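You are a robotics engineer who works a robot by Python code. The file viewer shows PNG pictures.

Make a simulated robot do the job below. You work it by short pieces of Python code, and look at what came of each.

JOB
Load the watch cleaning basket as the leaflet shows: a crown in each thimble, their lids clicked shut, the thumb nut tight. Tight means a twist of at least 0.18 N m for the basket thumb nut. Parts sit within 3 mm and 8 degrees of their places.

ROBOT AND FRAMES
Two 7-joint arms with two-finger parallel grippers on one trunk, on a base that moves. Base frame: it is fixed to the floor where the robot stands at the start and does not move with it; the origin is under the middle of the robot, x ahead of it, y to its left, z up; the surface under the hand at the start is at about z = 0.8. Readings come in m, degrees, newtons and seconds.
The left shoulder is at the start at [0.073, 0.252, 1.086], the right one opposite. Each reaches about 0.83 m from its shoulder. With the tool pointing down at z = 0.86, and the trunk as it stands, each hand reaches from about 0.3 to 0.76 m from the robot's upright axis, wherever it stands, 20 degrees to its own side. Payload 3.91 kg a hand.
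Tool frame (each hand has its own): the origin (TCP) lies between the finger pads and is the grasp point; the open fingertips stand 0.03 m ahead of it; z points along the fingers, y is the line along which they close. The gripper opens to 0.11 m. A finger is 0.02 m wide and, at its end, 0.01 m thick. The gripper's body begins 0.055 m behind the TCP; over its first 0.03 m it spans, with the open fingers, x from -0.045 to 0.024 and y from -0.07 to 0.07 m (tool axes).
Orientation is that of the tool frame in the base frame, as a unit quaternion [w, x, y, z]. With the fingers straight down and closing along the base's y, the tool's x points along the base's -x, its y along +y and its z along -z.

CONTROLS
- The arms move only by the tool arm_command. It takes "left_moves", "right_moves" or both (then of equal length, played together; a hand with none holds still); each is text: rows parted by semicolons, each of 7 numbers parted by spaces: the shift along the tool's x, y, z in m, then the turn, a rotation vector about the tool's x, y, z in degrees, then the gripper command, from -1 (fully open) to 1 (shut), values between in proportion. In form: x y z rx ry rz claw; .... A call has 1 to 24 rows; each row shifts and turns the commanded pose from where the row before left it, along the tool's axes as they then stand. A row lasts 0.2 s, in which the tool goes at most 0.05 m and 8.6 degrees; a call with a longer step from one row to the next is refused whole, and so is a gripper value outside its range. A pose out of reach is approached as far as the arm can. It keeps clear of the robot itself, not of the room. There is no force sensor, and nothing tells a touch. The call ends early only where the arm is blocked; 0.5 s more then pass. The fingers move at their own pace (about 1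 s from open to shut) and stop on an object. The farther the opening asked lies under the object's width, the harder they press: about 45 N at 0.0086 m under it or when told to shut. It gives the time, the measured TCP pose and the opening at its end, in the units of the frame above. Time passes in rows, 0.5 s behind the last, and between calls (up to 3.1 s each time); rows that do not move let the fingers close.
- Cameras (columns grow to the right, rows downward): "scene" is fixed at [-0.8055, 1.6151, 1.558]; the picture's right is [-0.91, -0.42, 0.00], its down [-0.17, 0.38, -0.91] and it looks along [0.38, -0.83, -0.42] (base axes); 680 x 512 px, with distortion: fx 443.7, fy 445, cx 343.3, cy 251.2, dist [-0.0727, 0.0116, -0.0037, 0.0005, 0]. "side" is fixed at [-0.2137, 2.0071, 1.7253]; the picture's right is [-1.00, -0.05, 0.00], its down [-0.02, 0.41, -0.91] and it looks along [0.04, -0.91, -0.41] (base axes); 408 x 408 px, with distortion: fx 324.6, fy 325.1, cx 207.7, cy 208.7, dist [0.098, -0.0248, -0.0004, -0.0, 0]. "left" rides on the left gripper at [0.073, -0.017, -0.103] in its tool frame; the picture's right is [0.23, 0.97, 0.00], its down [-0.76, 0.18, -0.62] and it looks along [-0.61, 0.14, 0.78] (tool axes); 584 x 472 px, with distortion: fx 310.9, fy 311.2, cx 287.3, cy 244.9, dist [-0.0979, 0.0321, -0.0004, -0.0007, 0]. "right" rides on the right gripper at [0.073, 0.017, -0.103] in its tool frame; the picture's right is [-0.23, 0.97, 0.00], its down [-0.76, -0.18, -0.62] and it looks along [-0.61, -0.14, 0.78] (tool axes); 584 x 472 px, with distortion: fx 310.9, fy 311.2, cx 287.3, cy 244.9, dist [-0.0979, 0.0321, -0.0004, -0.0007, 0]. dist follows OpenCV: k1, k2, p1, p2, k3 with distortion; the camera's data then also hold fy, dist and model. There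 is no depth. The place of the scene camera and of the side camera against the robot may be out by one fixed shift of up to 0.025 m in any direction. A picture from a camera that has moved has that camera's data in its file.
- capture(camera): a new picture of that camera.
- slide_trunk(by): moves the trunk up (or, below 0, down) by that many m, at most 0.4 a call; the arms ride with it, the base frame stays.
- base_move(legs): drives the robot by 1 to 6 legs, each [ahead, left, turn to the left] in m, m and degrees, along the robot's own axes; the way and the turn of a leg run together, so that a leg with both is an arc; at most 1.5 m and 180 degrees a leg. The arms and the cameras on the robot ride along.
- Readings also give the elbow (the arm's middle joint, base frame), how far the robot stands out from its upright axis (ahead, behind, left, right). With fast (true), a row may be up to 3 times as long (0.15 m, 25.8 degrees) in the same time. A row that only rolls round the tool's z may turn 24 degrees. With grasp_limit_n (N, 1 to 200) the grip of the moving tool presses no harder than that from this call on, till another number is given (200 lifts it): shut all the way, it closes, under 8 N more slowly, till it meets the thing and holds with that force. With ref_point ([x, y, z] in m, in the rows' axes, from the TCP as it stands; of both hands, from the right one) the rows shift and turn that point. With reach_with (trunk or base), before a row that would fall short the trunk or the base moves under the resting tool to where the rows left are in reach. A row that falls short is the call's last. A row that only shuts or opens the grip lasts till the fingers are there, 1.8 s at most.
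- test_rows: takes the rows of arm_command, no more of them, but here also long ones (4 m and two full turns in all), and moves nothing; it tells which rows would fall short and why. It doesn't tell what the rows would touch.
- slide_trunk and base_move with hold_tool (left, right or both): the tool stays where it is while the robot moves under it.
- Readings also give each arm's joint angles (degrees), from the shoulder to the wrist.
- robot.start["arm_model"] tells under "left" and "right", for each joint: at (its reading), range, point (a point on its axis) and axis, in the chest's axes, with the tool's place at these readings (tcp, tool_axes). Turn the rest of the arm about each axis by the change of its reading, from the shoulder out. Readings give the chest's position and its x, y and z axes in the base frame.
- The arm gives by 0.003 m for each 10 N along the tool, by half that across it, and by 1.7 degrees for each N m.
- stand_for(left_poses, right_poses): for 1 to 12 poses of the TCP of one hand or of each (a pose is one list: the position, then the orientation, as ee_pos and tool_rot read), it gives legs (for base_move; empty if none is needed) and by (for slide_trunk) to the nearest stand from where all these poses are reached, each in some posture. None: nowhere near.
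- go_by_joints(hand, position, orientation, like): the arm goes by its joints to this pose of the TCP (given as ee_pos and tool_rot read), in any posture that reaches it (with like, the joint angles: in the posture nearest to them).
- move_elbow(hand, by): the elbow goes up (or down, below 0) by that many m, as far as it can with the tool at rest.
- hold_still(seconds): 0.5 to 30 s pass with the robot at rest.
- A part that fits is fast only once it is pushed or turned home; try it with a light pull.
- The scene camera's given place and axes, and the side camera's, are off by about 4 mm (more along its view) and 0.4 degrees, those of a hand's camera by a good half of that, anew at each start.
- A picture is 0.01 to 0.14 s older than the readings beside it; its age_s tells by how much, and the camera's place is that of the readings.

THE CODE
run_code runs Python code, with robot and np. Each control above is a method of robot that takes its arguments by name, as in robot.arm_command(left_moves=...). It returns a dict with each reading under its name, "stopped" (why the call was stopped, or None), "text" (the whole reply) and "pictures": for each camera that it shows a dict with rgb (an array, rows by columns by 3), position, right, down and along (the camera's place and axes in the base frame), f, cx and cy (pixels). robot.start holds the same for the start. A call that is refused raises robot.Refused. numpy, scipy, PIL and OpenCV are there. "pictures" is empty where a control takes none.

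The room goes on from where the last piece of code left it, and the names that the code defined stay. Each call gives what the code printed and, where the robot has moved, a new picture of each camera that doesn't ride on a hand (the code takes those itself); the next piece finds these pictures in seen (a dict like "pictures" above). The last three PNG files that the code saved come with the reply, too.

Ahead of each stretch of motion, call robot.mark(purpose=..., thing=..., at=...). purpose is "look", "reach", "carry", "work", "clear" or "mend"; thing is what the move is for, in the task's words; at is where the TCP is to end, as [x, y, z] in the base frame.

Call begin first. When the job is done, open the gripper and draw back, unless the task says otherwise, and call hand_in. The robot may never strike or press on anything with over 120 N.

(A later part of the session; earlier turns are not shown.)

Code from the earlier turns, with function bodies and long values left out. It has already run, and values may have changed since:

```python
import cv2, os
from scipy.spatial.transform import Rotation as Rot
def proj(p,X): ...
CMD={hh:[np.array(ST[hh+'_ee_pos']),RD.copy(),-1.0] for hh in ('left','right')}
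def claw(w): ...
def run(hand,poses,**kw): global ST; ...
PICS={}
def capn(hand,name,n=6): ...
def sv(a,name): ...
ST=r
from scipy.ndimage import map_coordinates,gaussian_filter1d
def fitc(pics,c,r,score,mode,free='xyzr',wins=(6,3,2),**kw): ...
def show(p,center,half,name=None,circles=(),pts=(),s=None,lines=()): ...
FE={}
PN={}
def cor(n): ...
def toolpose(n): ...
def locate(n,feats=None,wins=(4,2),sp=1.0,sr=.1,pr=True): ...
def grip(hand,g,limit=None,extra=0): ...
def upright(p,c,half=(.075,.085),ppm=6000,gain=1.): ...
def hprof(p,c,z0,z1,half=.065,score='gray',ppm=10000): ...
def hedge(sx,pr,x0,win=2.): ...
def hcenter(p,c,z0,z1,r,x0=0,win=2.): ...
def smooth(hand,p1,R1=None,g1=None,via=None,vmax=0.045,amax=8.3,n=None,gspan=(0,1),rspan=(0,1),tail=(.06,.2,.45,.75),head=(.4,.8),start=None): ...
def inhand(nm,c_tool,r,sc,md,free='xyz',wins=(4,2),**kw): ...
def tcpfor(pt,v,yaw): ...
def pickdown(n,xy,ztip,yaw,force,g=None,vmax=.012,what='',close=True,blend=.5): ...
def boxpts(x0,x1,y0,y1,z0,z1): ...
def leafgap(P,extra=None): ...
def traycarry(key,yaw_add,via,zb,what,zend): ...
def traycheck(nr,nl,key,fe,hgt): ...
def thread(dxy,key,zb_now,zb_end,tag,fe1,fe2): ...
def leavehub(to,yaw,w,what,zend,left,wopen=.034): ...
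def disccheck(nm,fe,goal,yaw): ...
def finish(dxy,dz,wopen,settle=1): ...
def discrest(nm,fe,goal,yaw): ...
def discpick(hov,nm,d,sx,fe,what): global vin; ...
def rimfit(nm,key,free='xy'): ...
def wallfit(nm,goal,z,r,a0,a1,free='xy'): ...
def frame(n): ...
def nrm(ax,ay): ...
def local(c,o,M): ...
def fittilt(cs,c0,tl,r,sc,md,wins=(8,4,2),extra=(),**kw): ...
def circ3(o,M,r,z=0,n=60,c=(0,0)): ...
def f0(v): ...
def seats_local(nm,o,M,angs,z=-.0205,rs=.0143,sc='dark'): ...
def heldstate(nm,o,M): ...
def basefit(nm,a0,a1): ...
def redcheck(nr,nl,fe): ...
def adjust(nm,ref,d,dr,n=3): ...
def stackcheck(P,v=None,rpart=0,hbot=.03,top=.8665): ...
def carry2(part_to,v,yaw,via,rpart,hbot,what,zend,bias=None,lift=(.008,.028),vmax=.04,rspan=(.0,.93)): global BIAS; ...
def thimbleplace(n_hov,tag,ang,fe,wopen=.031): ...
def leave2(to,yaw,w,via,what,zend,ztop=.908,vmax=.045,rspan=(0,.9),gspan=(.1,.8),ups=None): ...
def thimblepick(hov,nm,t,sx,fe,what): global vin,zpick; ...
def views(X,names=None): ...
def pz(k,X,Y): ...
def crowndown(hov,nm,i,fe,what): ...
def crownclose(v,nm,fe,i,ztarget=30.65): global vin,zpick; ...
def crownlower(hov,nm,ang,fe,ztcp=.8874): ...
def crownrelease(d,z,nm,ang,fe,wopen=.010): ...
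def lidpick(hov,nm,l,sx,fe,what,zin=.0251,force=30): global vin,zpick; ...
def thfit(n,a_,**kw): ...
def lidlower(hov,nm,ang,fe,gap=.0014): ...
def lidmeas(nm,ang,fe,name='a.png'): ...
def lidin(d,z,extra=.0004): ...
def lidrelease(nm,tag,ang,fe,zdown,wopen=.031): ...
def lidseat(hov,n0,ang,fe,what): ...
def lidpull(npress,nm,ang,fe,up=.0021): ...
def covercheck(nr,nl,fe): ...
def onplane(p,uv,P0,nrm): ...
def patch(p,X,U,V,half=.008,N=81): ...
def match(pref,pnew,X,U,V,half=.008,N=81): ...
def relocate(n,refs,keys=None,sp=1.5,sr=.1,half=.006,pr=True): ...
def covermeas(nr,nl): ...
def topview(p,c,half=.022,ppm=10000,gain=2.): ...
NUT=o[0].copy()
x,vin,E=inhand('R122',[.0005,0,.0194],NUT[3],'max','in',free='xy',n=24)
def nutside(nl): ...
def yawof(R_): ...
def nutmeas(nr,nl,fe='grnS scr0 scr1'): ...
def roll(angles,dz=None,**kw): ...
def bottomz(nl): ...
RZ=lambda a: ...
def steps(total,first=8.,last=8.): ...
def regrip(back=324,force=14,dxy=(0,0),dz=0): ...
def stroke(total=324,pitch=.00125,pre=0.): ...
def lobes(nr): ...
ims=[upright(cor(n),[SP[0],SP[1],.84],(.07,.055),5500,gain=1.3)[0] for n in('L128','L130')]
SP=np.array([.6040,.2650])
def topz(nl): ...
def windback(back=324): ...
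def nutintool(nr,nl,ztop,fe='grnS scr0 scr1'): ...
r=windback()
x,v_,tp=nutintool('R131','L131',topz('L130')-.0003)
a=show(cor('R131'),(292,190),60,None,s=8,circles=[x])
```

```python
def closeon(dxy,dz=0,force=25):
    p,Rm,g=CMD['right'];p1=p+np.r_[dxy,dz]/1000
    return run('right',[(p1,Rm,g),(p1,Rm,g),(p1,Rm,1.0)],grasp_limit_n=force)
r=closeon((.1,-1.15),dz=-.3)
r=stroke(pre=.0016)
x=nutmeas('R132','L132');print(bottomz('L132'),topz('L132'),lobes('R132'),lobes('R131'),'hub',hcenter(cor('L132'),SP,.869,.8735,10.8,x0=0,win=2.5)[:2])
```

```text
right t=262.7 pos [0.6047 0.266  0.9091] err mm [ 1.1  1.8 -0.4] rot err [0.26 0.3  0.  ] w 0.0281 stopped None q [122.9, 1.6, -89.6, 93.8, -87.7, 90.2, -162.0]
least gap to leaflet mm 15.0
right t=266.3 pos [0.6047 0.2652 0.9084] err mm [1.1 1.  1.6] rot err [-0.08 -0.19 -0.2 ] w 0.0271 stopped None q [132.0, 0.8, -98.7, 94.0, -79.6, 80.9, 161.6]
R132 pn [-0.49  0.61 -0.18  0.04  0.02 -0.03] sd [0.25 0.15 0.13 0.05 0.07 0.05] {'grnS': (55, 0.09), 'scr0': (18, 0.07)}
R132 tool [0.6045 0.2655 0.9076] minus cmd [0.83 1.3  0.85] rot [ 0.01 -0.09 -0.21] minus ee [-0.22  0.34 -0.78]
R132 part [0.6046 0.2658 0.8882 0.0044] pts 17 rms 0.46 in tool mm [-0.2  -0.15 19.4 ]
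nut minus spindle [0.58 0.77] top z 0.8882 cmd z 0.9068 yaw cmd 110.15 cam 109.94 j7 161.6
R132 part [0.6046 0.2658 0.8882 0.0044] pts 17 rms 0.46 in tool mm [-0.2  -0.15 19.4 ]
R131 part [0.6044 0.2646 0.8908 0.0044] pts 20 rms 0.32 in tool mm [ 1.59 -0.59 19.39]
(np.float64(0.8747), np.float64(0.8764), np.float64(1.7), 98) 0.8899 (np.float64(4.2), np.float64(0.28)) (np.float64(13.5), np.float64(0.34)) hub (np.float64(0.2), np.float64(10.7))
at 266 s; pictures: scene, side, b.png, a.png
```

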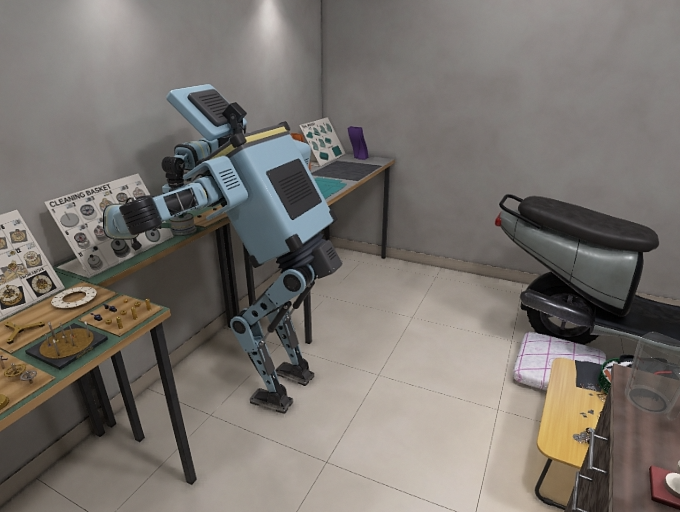

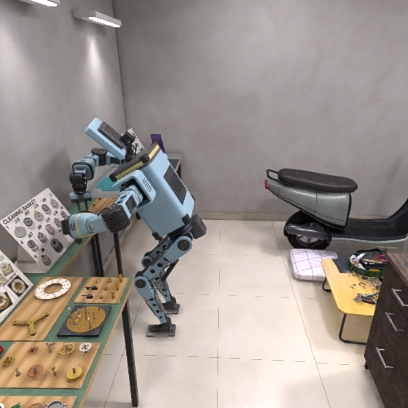

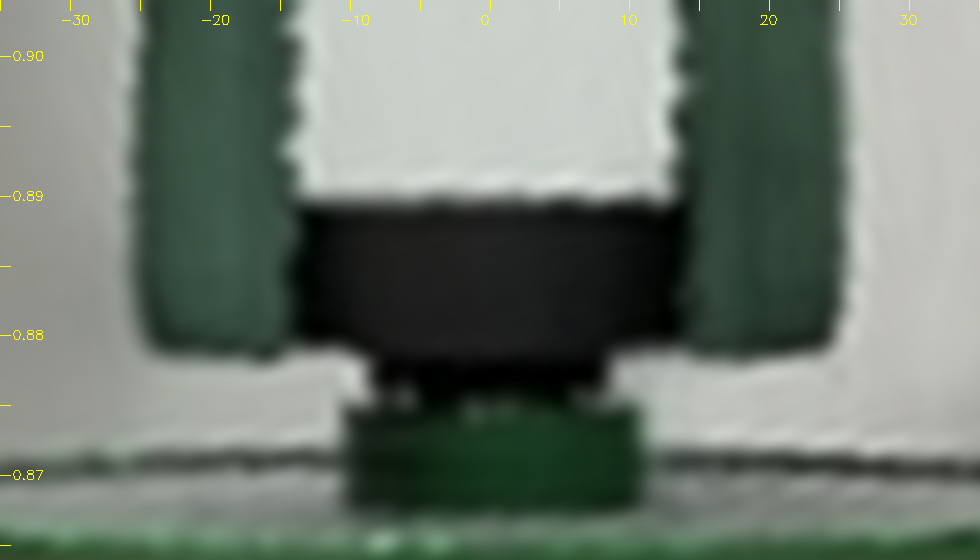

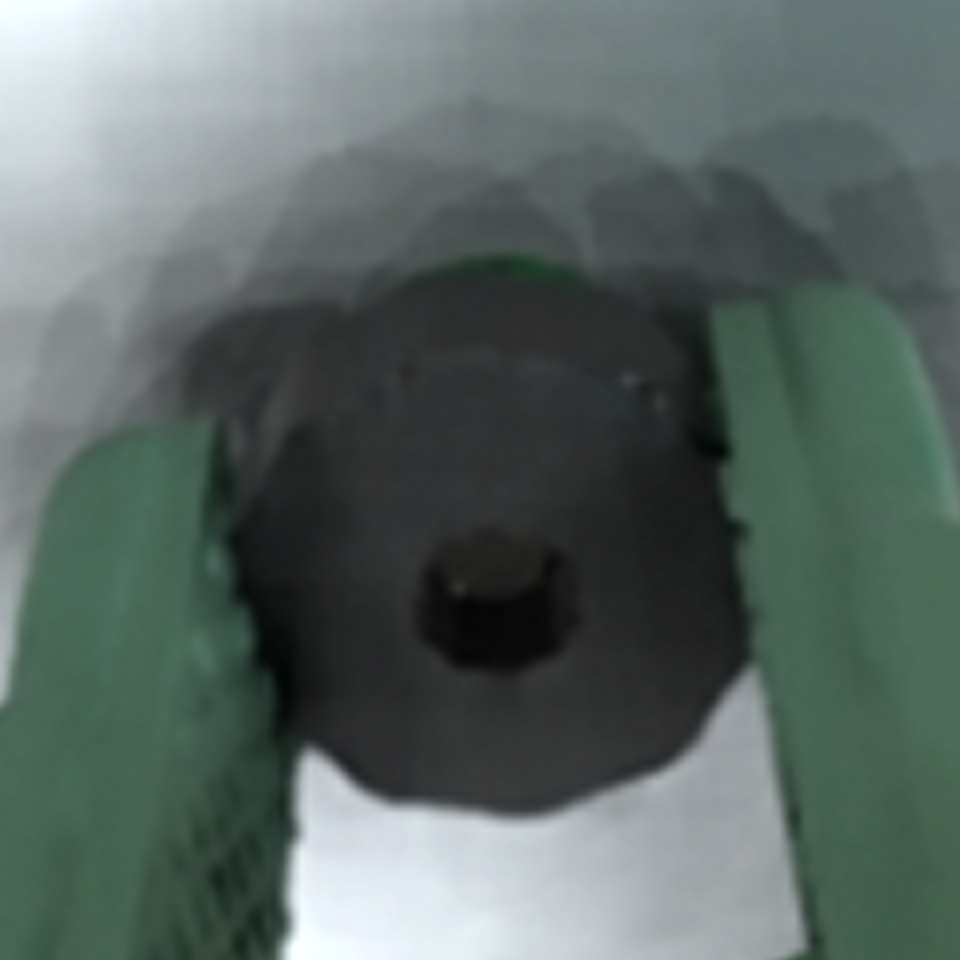

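```python
from scipy.ndimage import gaussian_filter
def meshang(n,pr=False):
    p=cor(n);c_=np.r_[FE['grnS']['x'][:2],.8668];half=.05;ppm=5000;W=int(2*half*ppm)+1;g=np.linspace(-half,half,W)
    Q=c_+np.stack([g[:,None]+0*g[None,:],g[None,:]+0*g[:,None],np.zeros((W,W))],-1);uv=proj(p,Q.reshape(-1,3)).reshape(W,W,2)
    im=map_coordinates(np.asarray(p['rgb'],float).mean(2),[uv[...,1],uv[...,0]],order=3,mode='nearest');im=np.log(np.maximum(im,5))
    tp,tR=toolpose(n);xt=(Q-tp)@tR[:,0];rr=np.hypot(g[:,None],g[None,:]);m=gaussian_filter(((rr<.043)&(xt>.016)).astype(float),8)
    hp=(gaussian_filter(im,1.5)-gaussian_filter(im,7))*m
    gx,gy=np.gradient(hp);z=((gx+1j*gy)**4/(np.hypot(gx,gy)**2+1e-12)).sum()/((gx**2+gy**2).sum())
    return round(np.degrees(np.angle(z))/4,1),round(abs(z),3),np.clip(128+hp*6000,0,255)
ims=[]
for n in('R119','R123','R125','R127','R128','R130','R131','R132'):
    a_,s_,im=meshang(n);print(n,a_,s_);ims.append(cv2.resize(im,(400,400)))
sv(np.vstack([np.hstack(ims[:4]),np.hstack(ims[4:])]),'a.png')
```

```text
R119 -31.0 0.029
R123 -32.4 0.097
R125 -43.9 0.045
R127 -39.6 0.08
R128 20.5 0.103
R130 20.6 0.095
R131 -20.4 0.1
R132 19.5 0.065
at 266 s; pictures: a.png
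```

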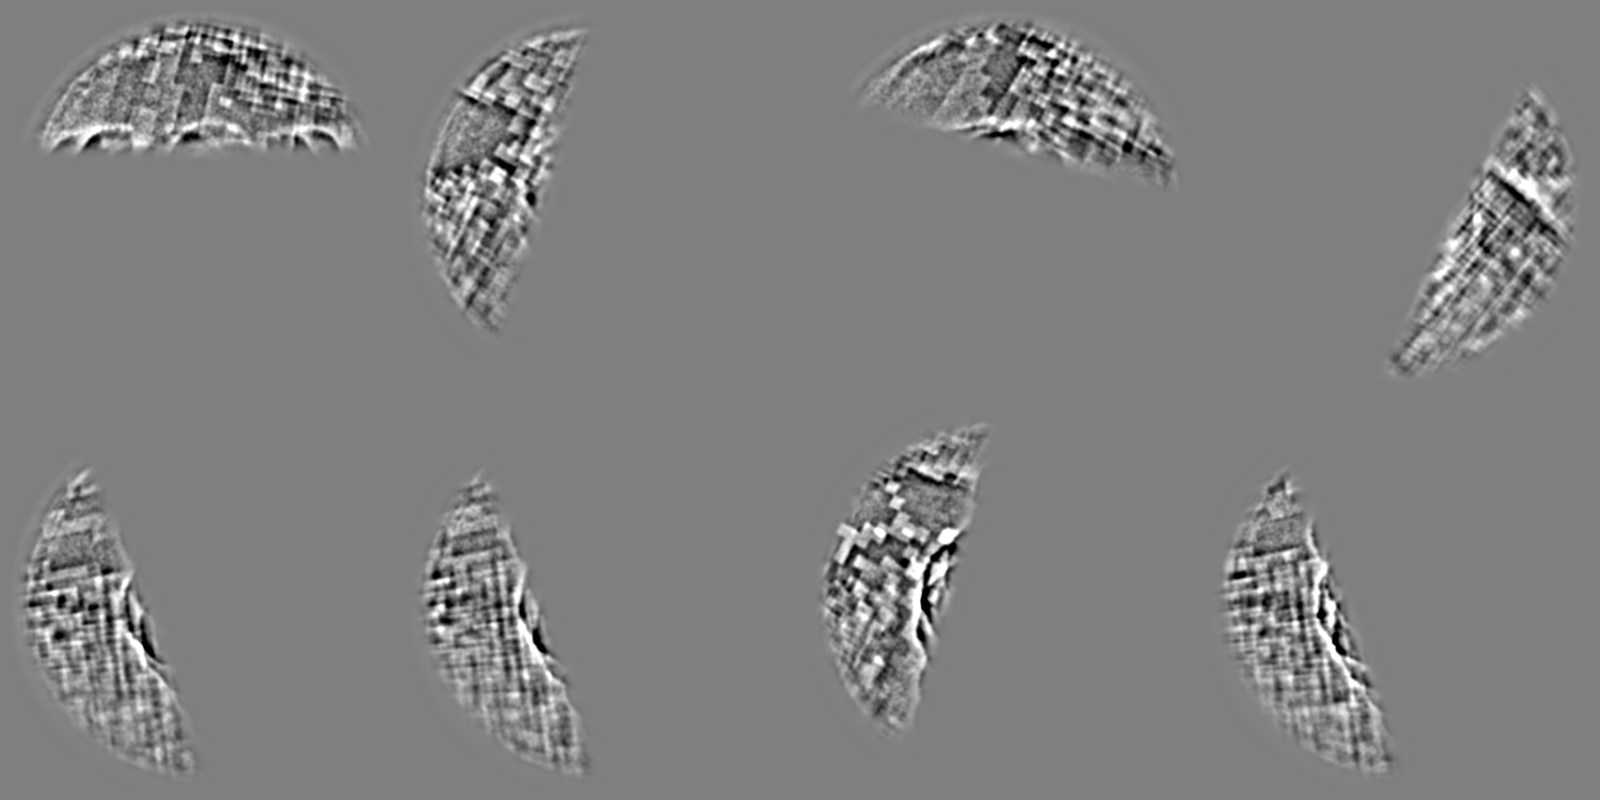

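```python
r=windback()
x,v_,tp=nutintool('R133','L133',.8894)
tp,tR=toolpose('R133');axis=tp+tR[:,2]*(tp[2]-.884);print('to nut axis',((x[:2]-axis[:2])*1000).round(2),'to cover centre',((FE['grnS']['x'][:2]-axis[:2])*1000).round(2),lobes('R133'))
a=show(cor('R133'),(292,190),60,None,s=8,circles=[x]);sv(a*1.8,'a.png');sv(nutside('L133'),'b.png')
```

```text
least gap to leaflet mm 14.6
right t=270.3 pos [0.6056 0.2645 0.9066] err mm [ 2.   0.3 -0.2] rot err [0.14 0.07 0.32] w 0.036 stopped None q [122.4, 1.6, -89.5, 94.0, -88.4, 90.3, -162.0]
R133 pn [-0.76  0.65 -0.33  0.09  0.04 -0.02] sd [0.23 0.16 0.16 0.06 0.07 0.05] {'grnS': (54, 0.14), 'scr1': (24, 0.05)}
R133 tool [0.6043 0.2649 0.9066] minus cmd [ 0.66  0.64 -0.17] rot [0.27 0.09 0.22] minus ee [-1.29  0.39 -0.  ]
R133 part [0.6043 0.2647 0.8894 0.0044] pts 17 rms 0.28 in tool mm [ 0.29 -0.08 17.19]
side top z 0.8898
R133 part [0.6049 0.266  0.8872 0.0044] pts 17 rms 0.22 in tool mm [-1.13 -0.28 19.4 ]
to nut axis [ 0.01 -0.32] to cover centre [0.03 0.33] (np.float64(6.3), np.float64(0.34))
at 270 s; pictures: scene, side, a.png, b.png
```

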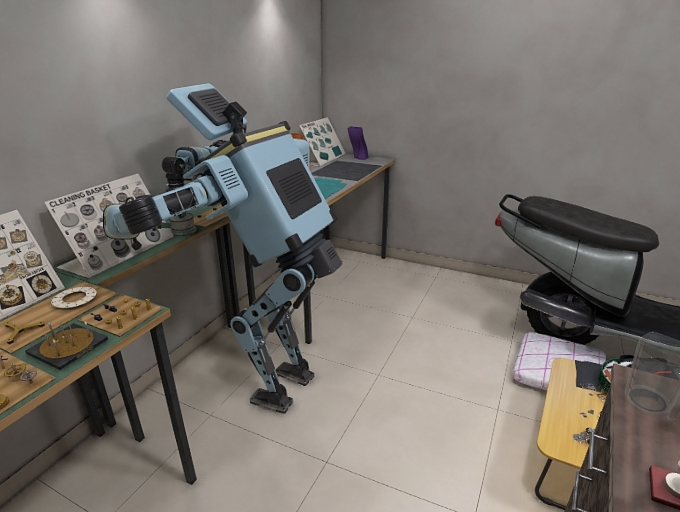

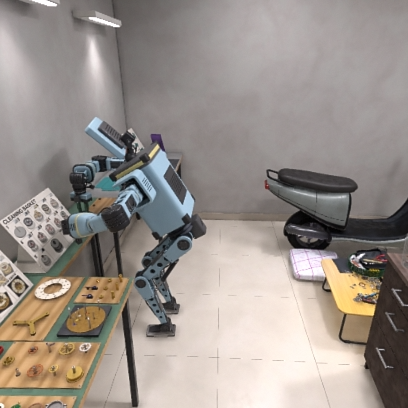

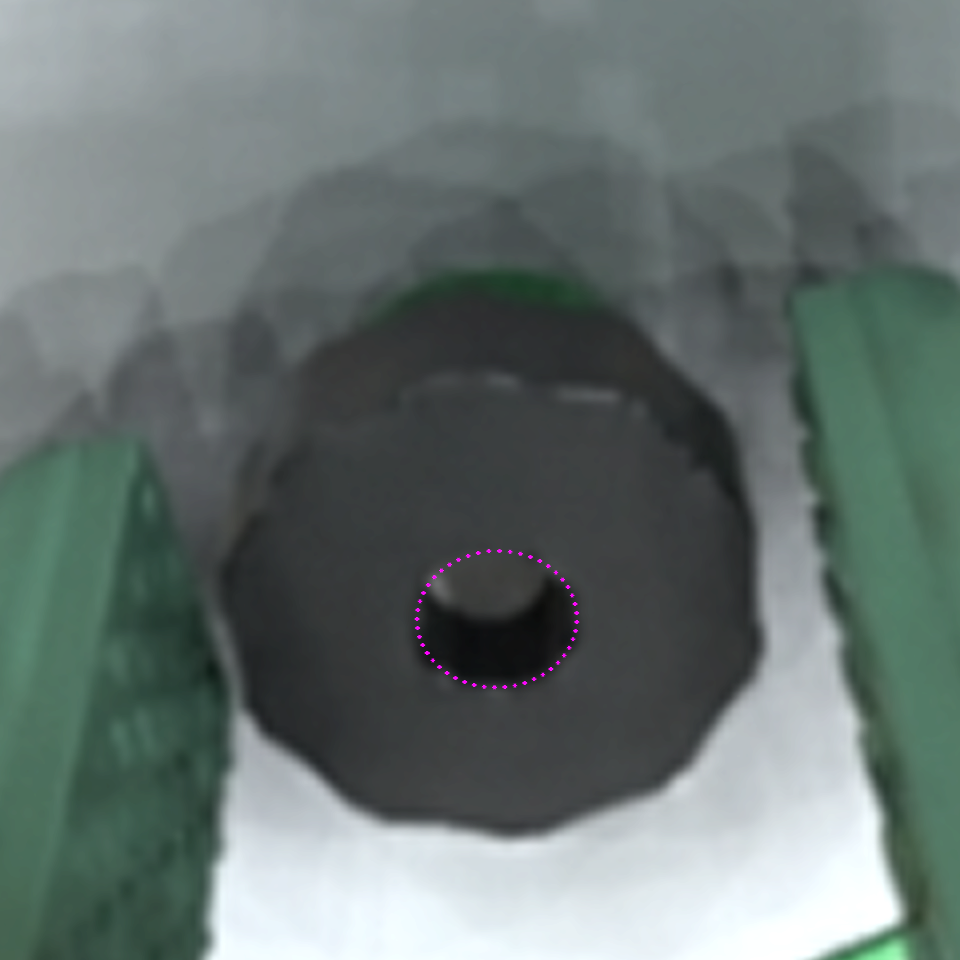

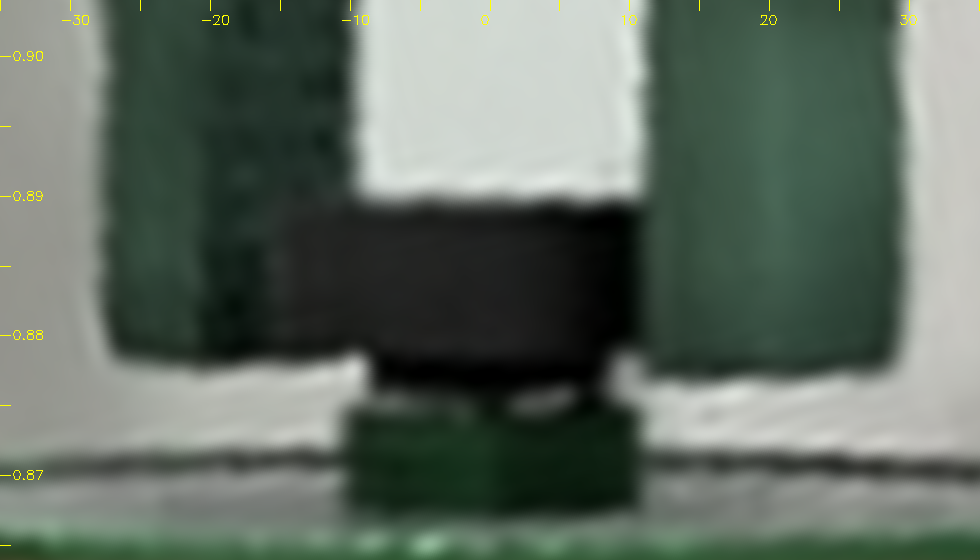

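```python
vin=np.array([0,0,.0172])
def lagmeas(nr,nl):
    x=nutmeas(nr,nl);tp,tR=toolpose(nr);Rr=Rot.from_quat(np.roll(ST['right_tool_rot'],-1)).as_matrix();yc=yawof(CMD['right'][1]);w=lambda a:(a+180)%360-180
    lb=lobes(nr)
    print('>>> lag cam %.2f reading %.2f | press mm %.2f | nut top side %.5f | lobes %s | hub %s'%(w(yawof(tR)-yc),w(yawof(Rr)-yc),(tp[2]-CMD['right'][0][2])*1000,topz(nl),lb,hcenter(cor(nl),SP,.869,.8735,10.8,x0=0,win=2.5)[0]))
r=grip('right',1.0,30)
p,Rm,g=CMD['right'];P=[];a=0
for da,dz in zip([6,8]+[22]*9+[10,8],[.0017,.0034]+[.0034]*10+[.0042]):
    a+=da;P.append((p+[0,0,-dz],Rm@RZ(a),g))
assert leafgap(P)>.005
robot.mark(purpose='work',thing='thumb nut',at=[.6043,.265,.9056])
r=run('right',P);print(a)
lagmeas('R134','L134')
```

```text
right t=270.8 pos [0.6059 0.2645 0.9066] err mm [ 2.3  0.3 -0.2] rot err [ 0.05  0.   -0.09] w 0.0283 stopped None q [122.4, 1.6, -89.5, 94.0, -88.4, 90.3, -161.7]
least gap to leaflet mm 13.9
right t=273.8 pos [0.603  0.2657 0.9062] err mm [-0.6  1.5  3.6] rot err [-0.06 -0.02  0.09] w 0.0269 stopped None q [127.4, 1.4, -94.1, 93.9, -83.9, 85.8, 68.0]
230
R134 pn [ 1.17 -0.17 -1.56 -0.12  0.31 -0.05] sd [0.12 0.15 0.13 0.05 0.04 0.03] {'grnS': (53, 0.1), 'scr0': (12, 0.13), 'scr1': (24, 0.17)}
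R134 tool [0.6043 0.2651 0.905 ] minus cmd [0.63 0.86 2.47] rot [-0.23  0.26 -0.04] minus ee [ 1.28 -0.6  -1.16]
R134 part [0.6046 0.2652 0.8878 0.0044] pts 18 rms 0.34 in tool mm [ 0.38  0.01 17.2 ]
nut minus spindle [0.56 0.17] top z 0.8878 cmd z 0.9026 yaw cmd -155.85 cam -155.89 j7 68.0
R134 part [0.6046 0.2652 0.8878 0.0044] pts 18 rms 0.34 in tool mm [ 0.38  0.01 17.2 ]
>>> lag cam -0.04 reading 0.09 | press mm 2.47 | nut top side 0.88460 | lobes (np.float64(-5.0), np.float64(0.39)) | hub 0.15
at 274 s; pictures: scene, side, b.png, a.png
```

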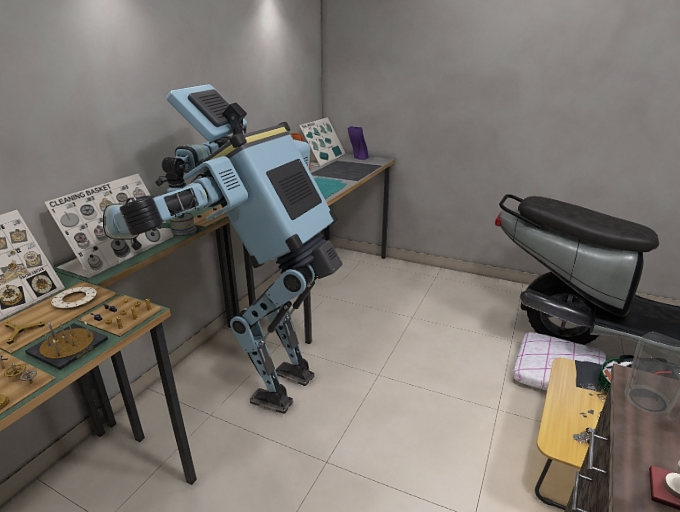

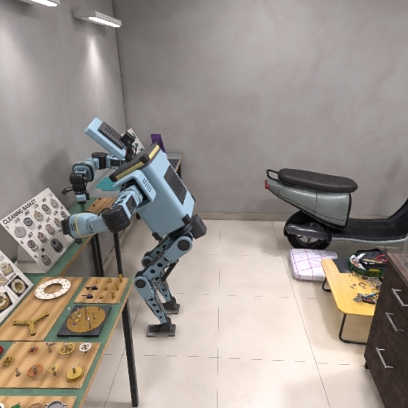

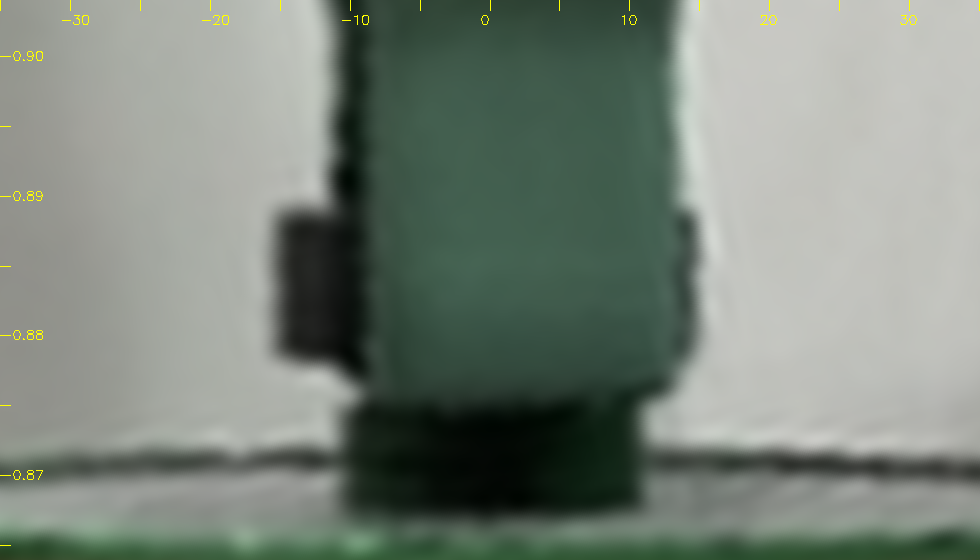

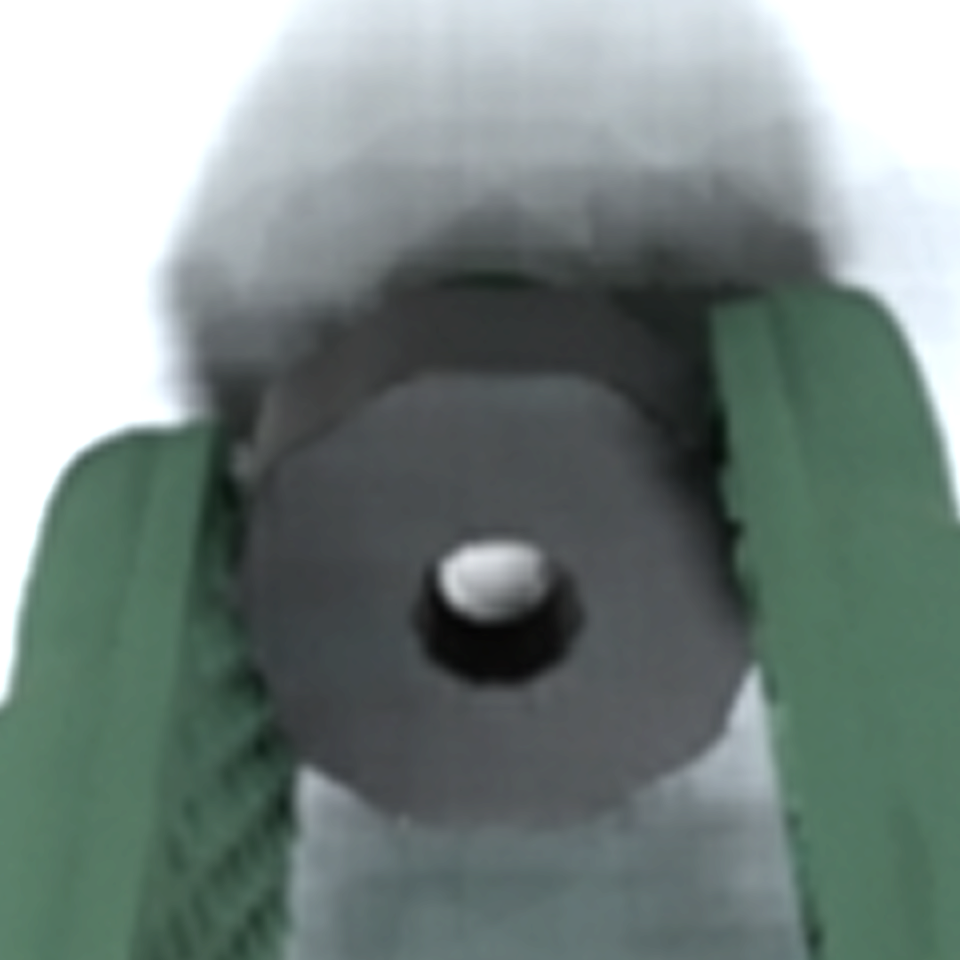

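```python
def turn(angles,dz=0):
    p,Rm,g=CMD['right'];P=[];a=0
    for da in angles: a+=da;P.append((p+[0,0,-dz],Rm@RZ(a),g))
    assert leafgap(P)>.005
    return run('right',P)
r=turn([7,12,10,6],dz=.0012)
lagmeas('R135','L135')
```

```text
least gap to leaflet mm 27.5
right t=274.9 pos [0.603  0.266  0.9061] err mm [-0.6  1.8  4.7] rot err [-0.04  0.24 -0.05] w 0.0269 stopped None q [128.3, 1.2, -95.5, 93.8, -82.9, 84.3, 102.7]
R135 pn [ 0.8  -0.41 -1.09 -0.09  0.15 -0.16] sd [0.19 0.16 0.17 0.06 0.07 0.06] {'grnS': (53, 0.09), 'scr0': (24, 0.11)}
R135 tool [0.6043 0.2653 0.9052] minus cmd [0.64 1.1  3.8 ] rot [-0.08  0.25 -0.04] minus ee [ 1.29 -0.65 -0.93]
R135 part [0.6046 0.2651 0.888  0.0044] pts 14 rms 0.28 in tool mm [ 0.39  0.17 17.2 ]
nut minus spindle [0.57 0.06] top z 0.888 cmd z 0.9014 yaw cmd 169.15 cam 169.11 j7 102.7
R135 part [0.6046 0.2651 0.888  0.0044] pts 14 rms 0.28 in tool mm [ 0.39  0.17 17.2 ]
>>> lag cam -0.04 reading -0.05 | press mm 3.80 | nut top side 0.89435 | lobes (np.float64(-4.9), np.float64(0.38)) | hub 0.1
at 275 s; pictures: scene, side, b.png, a.png
```

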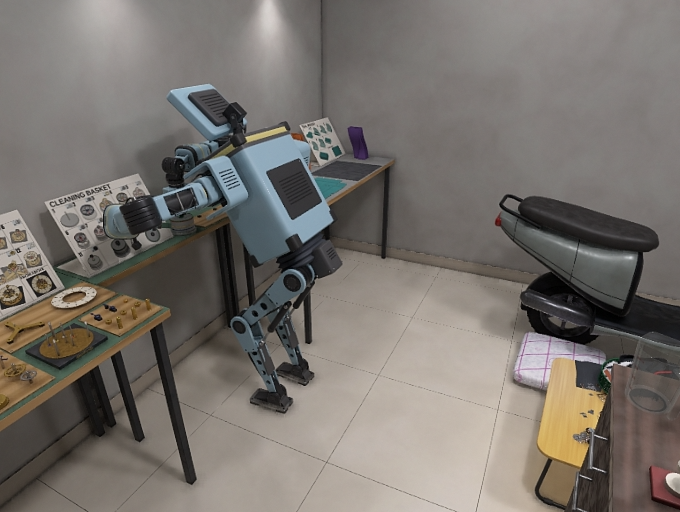

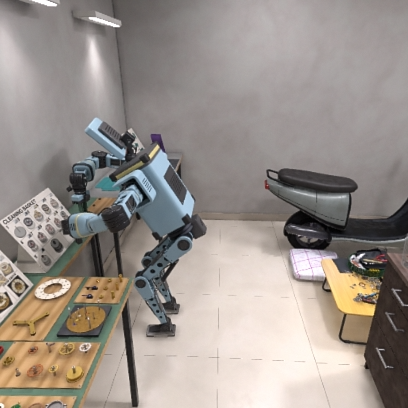

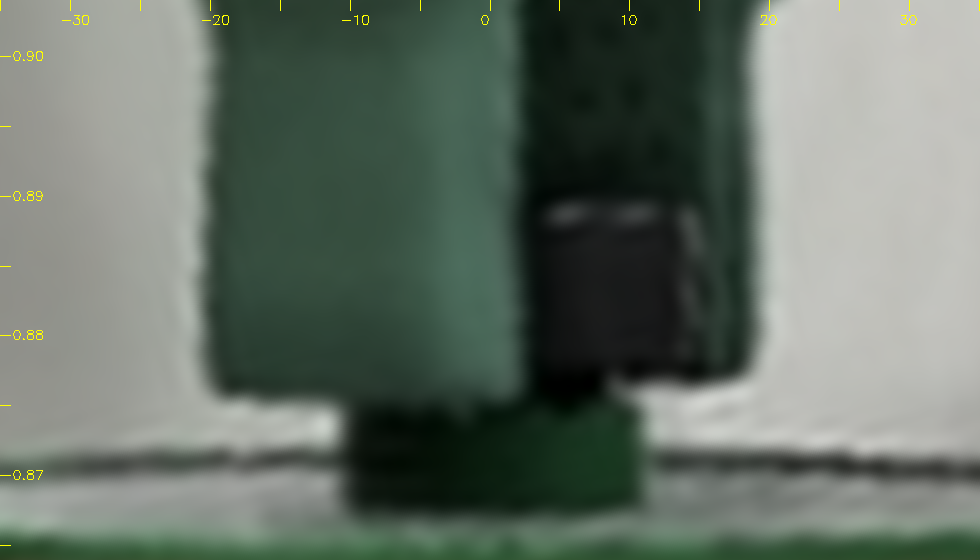

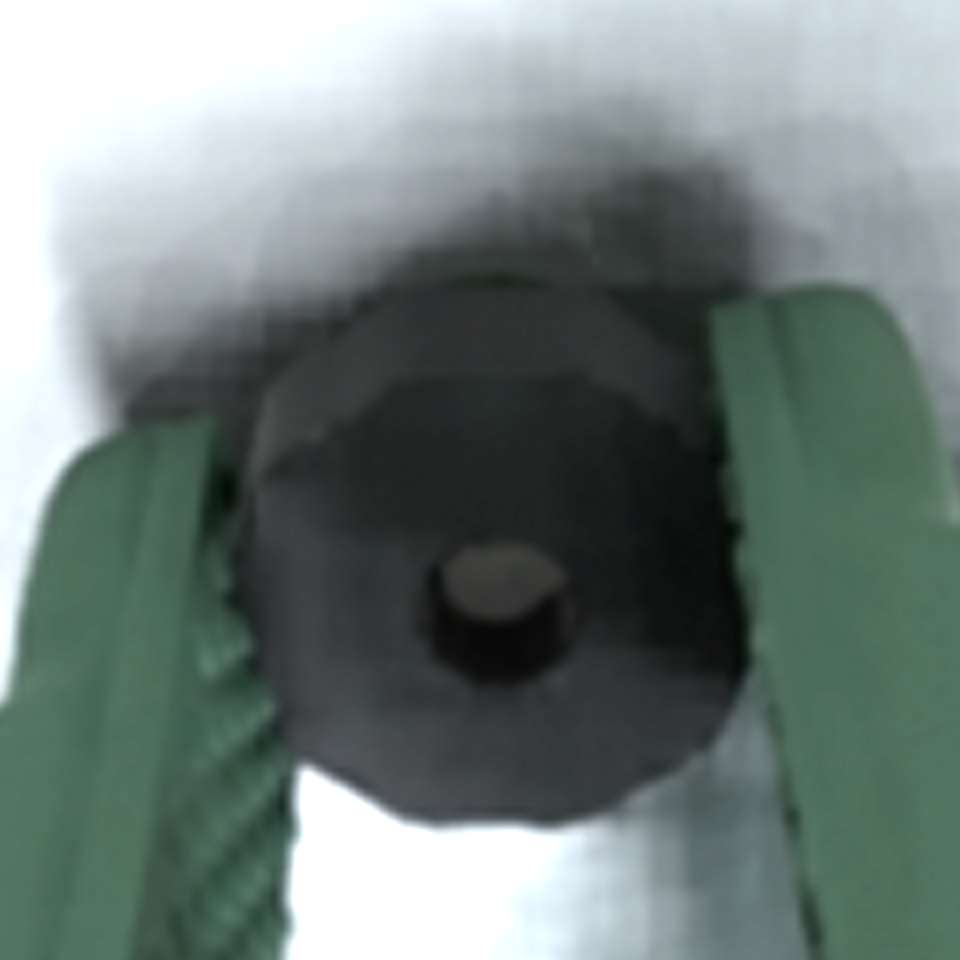

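```python
r=turn([7,12,10,6],dz=.0002)
lagmeas('R136','L136')
```

```text
least gap to leaflet mm 34.4
right t=276.0 pos [0.6044 0.2662 0.9052] err mm [0.8 2.  4. ] rot err [ 0.16 -0.04  0.57] w 0.0269 stopped None q [129.1, 1.1, -96.3, 93.9, -82.3, 83.3, 137.1]
R136 pn [-0.11 -0.11 -0.15  0.12  0.06 -0.13] sd [0.23 0.14 0.15 0.05 0.07 0.06] {'grnS': (53, 0.11), 'scr0': (24, 0.09)}
R136 tool [0.6042 0.2656 0.905 ] minus cmd [0.59 1.33 3.86] rot [0.14 0.03 0.43] minus ee [-0.16 -0.63 -0.17]
R136 part [0.6049 0.2654 0.8878 0.0044] pts 12 rms 0.3 in tool mm [ 0.58 -0.35 17.2 ]
nut minus spindle [0.89 0.43] top z 0.8878 cmd z 0.9012 yaw cmd 134.15 cam 134.58 j7 137.1
R136 part [0.6049 0.2654 0.8878 0.0044] pts 12 rms 0.3 in tool mm [ 0.58 -0.35 17.2 ]
>>> lag cam 0.43 reading 0.57 | press mm 3.86 | nut top side 0.88895 | lobes (np.float64(-6.3), np.float64(0.35)) | hub 0.2
at 276 s; pictures: scene, side, b.png, a.png
```

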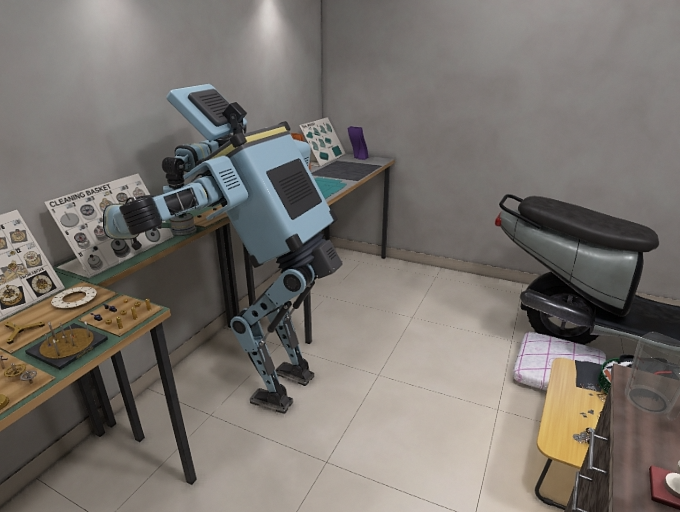

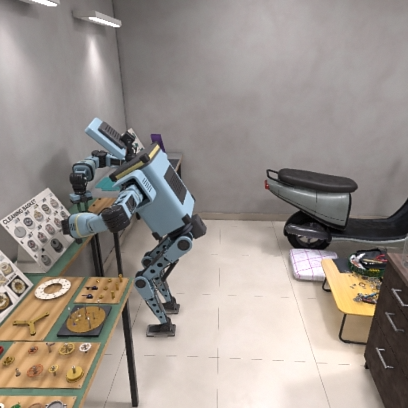

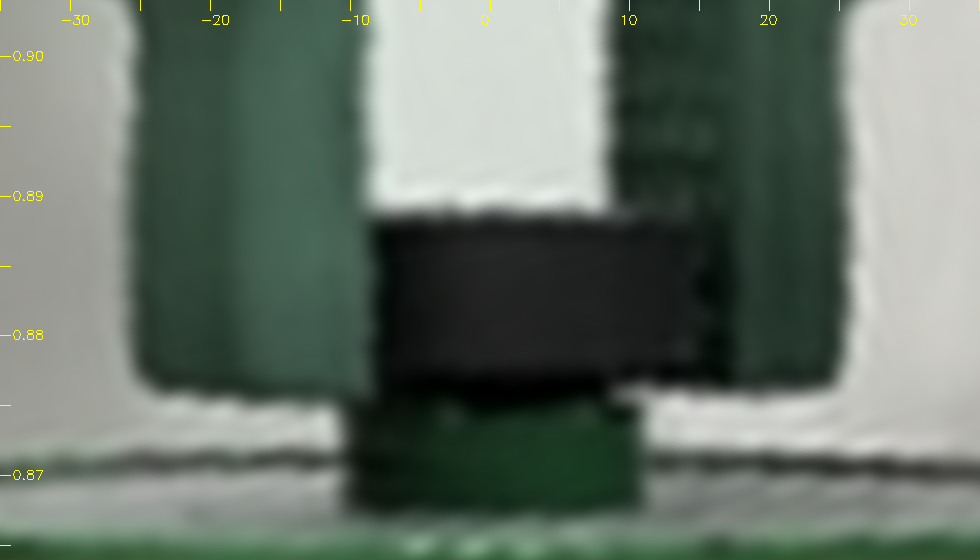

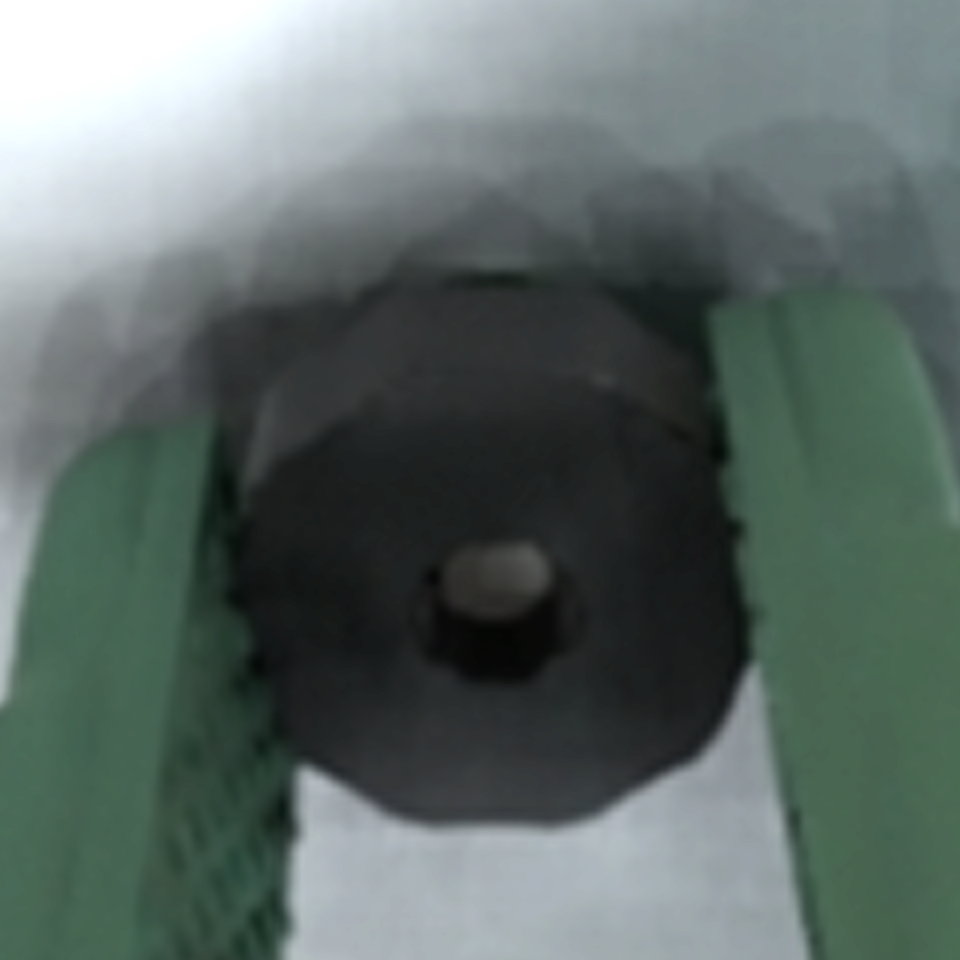

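```python
r=turn([3,3,2],dz=.0004)
lagmeas('R137','L137')
```

```text
least gap to leaflet mm 38.1
right t=276.9 pos [0.6043 0.2663 0.9051] err mm [0.7 2.1 4.3] rot err [ 0.2  -0.21  1.03] w 0.0269 stopped None q [129.4, 1.2, -96.6, 94.2, -82.3, 82.9, 145.0]
R137 pn [ 0.16  0.13 -0.3   0.07  0.01 -0.04] sd [0.24 0.14 0.14 0.05 0.07 0.05] {'grnS': (53, 0.09), 'scr0': (24, 0.04)}
R137 tool [0.6041 0.2657 0.905 ] minus cmd [0.43 1.45 4.19] rot [ 0.24 -0.27  0.83] minus ee [-0.22 -0.6  -0.14]
R137 part [0.6046 0.2654 0.8878 0.0044] pts 11 rms 0.21 in tool mm [ 0.54 -0.2  17.2 ]
nut minus spindle [0.64 0.44] top z 0.8878 cmd z 0.9008 yaw cmd 126.15 cam 126.98 j7 145.0
R137 part [0.6046 0.2654 0.8878 0.0044] pts 11 rms 0.21 in tool mm [ 0.54 -0.2  17.2 ]
>>> lag cam 0.83 reading 1.03 | press mm 4.19 | nut top side 0.88890 | lobes (np.float64(-6.3), np.float64(0.32)) | hub 0.1
at 277 s; pictures: scene, side, b.png, a.png
```

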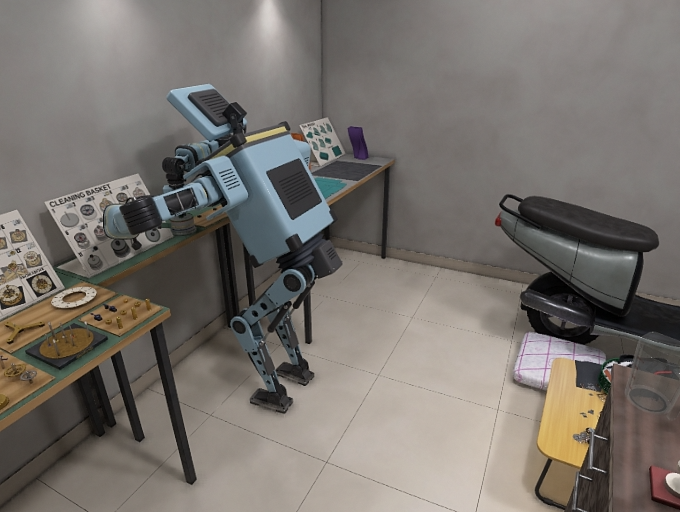

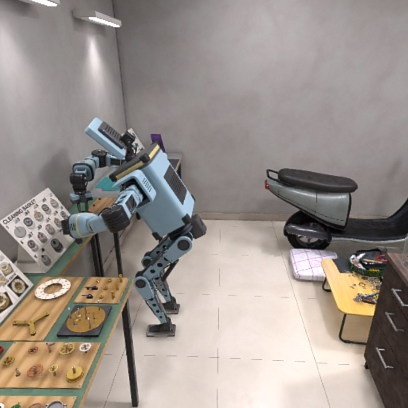

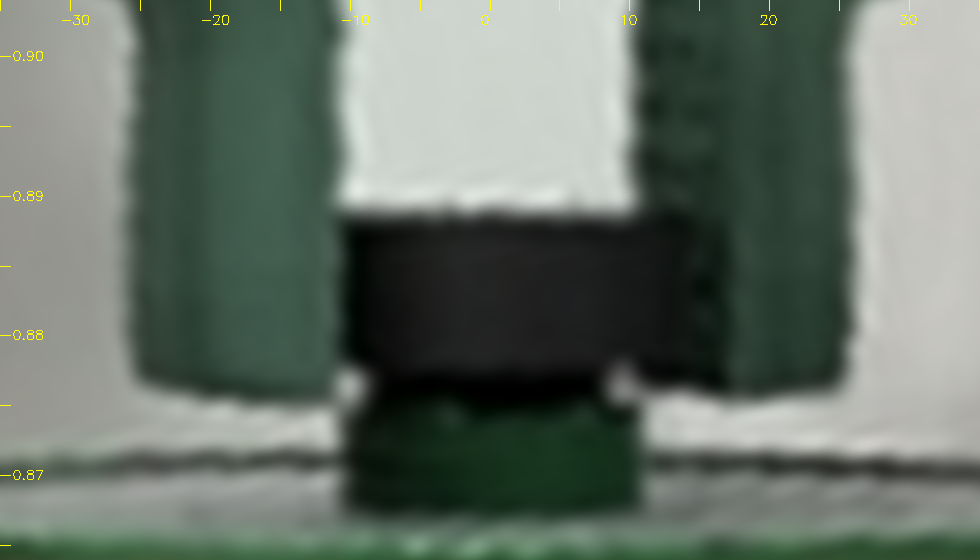

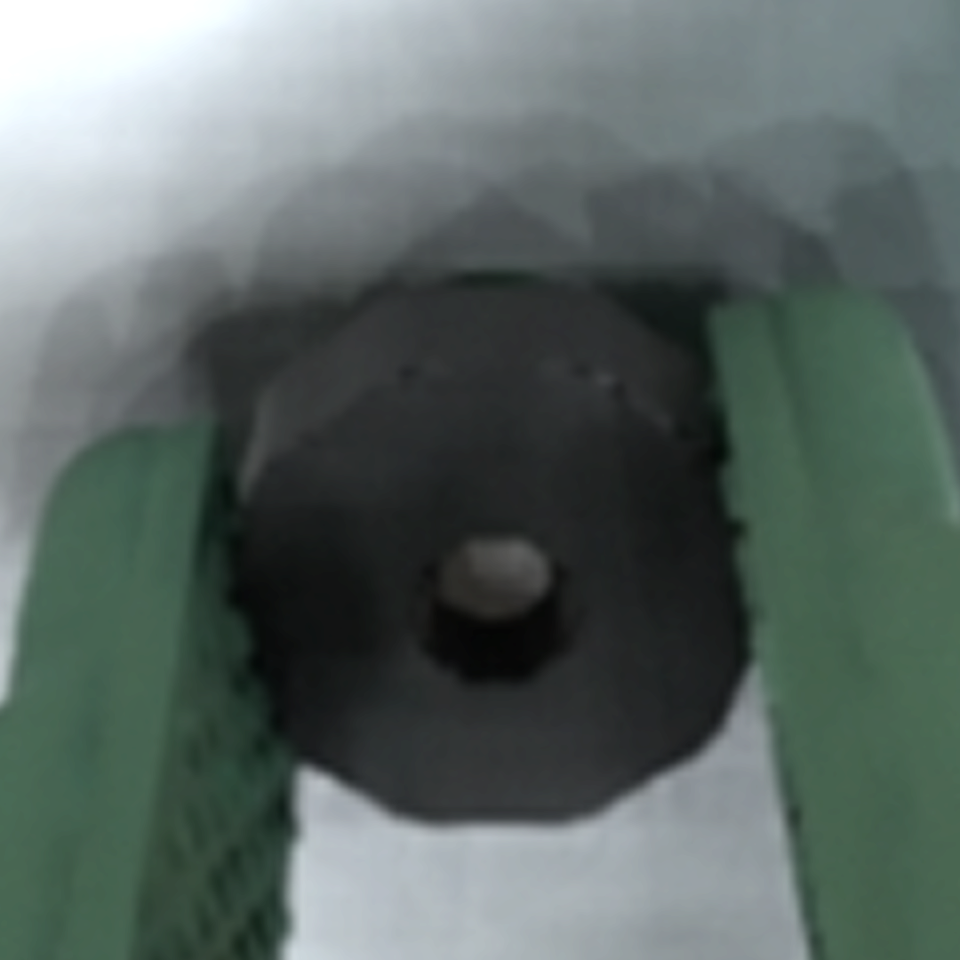

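```python
p,Rm,g=CMD['right'];R1=Rm@RZ(-.7);p1=p+[.0001,.0003,.0043];go=claw(.046)
robot.mark(purpose='clear',thing='thumb nut',at=[.595,.215,1.0])
P=[((p+p1)/2,Rm,g),(p1,R1,g),(p1,R1,g),(p1,R1,go),(p1+[0,0,.008],R1,go),(p1+[0,0,.028],R1,go)]
P+=smooth('right',[.595,.215,1.0],R1,go,via=[p1+[0,0,.07]],start=P[-1],head=(.9,),tail=(.2,.6),vmax=.03)
assert leafgap(P)>.005
r=run('right',P)
capn('right','R138',5);capn('left','L138',6)
show(cor('R138'),(292,236),236,'a.png',s=2)
sv(upright(cor('L138'),[SP[0],SP[1],.845],(.075,.06),8000,gain=1.3)[0],'b.png');print(topz('L138'),hcenter(cor('L138'),SP,.869,.8735,10.8,x0=0,win=2.5)[:2],hcenter(cor('L138'),SP,.880,.887,14.8,x0=0,win=2.5)[:2])
```

```text
least gap to leaflet mm 38.3
right t=279.6 pos [0.5958 0.2166 1.0008] err mm [0.8 1.6 0.8] rot err [ 0.15 -0.05 -0.18] w 0.046 stopped None q [138.8, 9.9, -89.5, 100.8, -72.4, 90.2, 144.3]
0.8888 (np.float64(0.05), np.float64(10.65)) (np.float64(-0.3), np.float64(15.1))
at 280 s; pictures: scene, side, a.png, b.png
```

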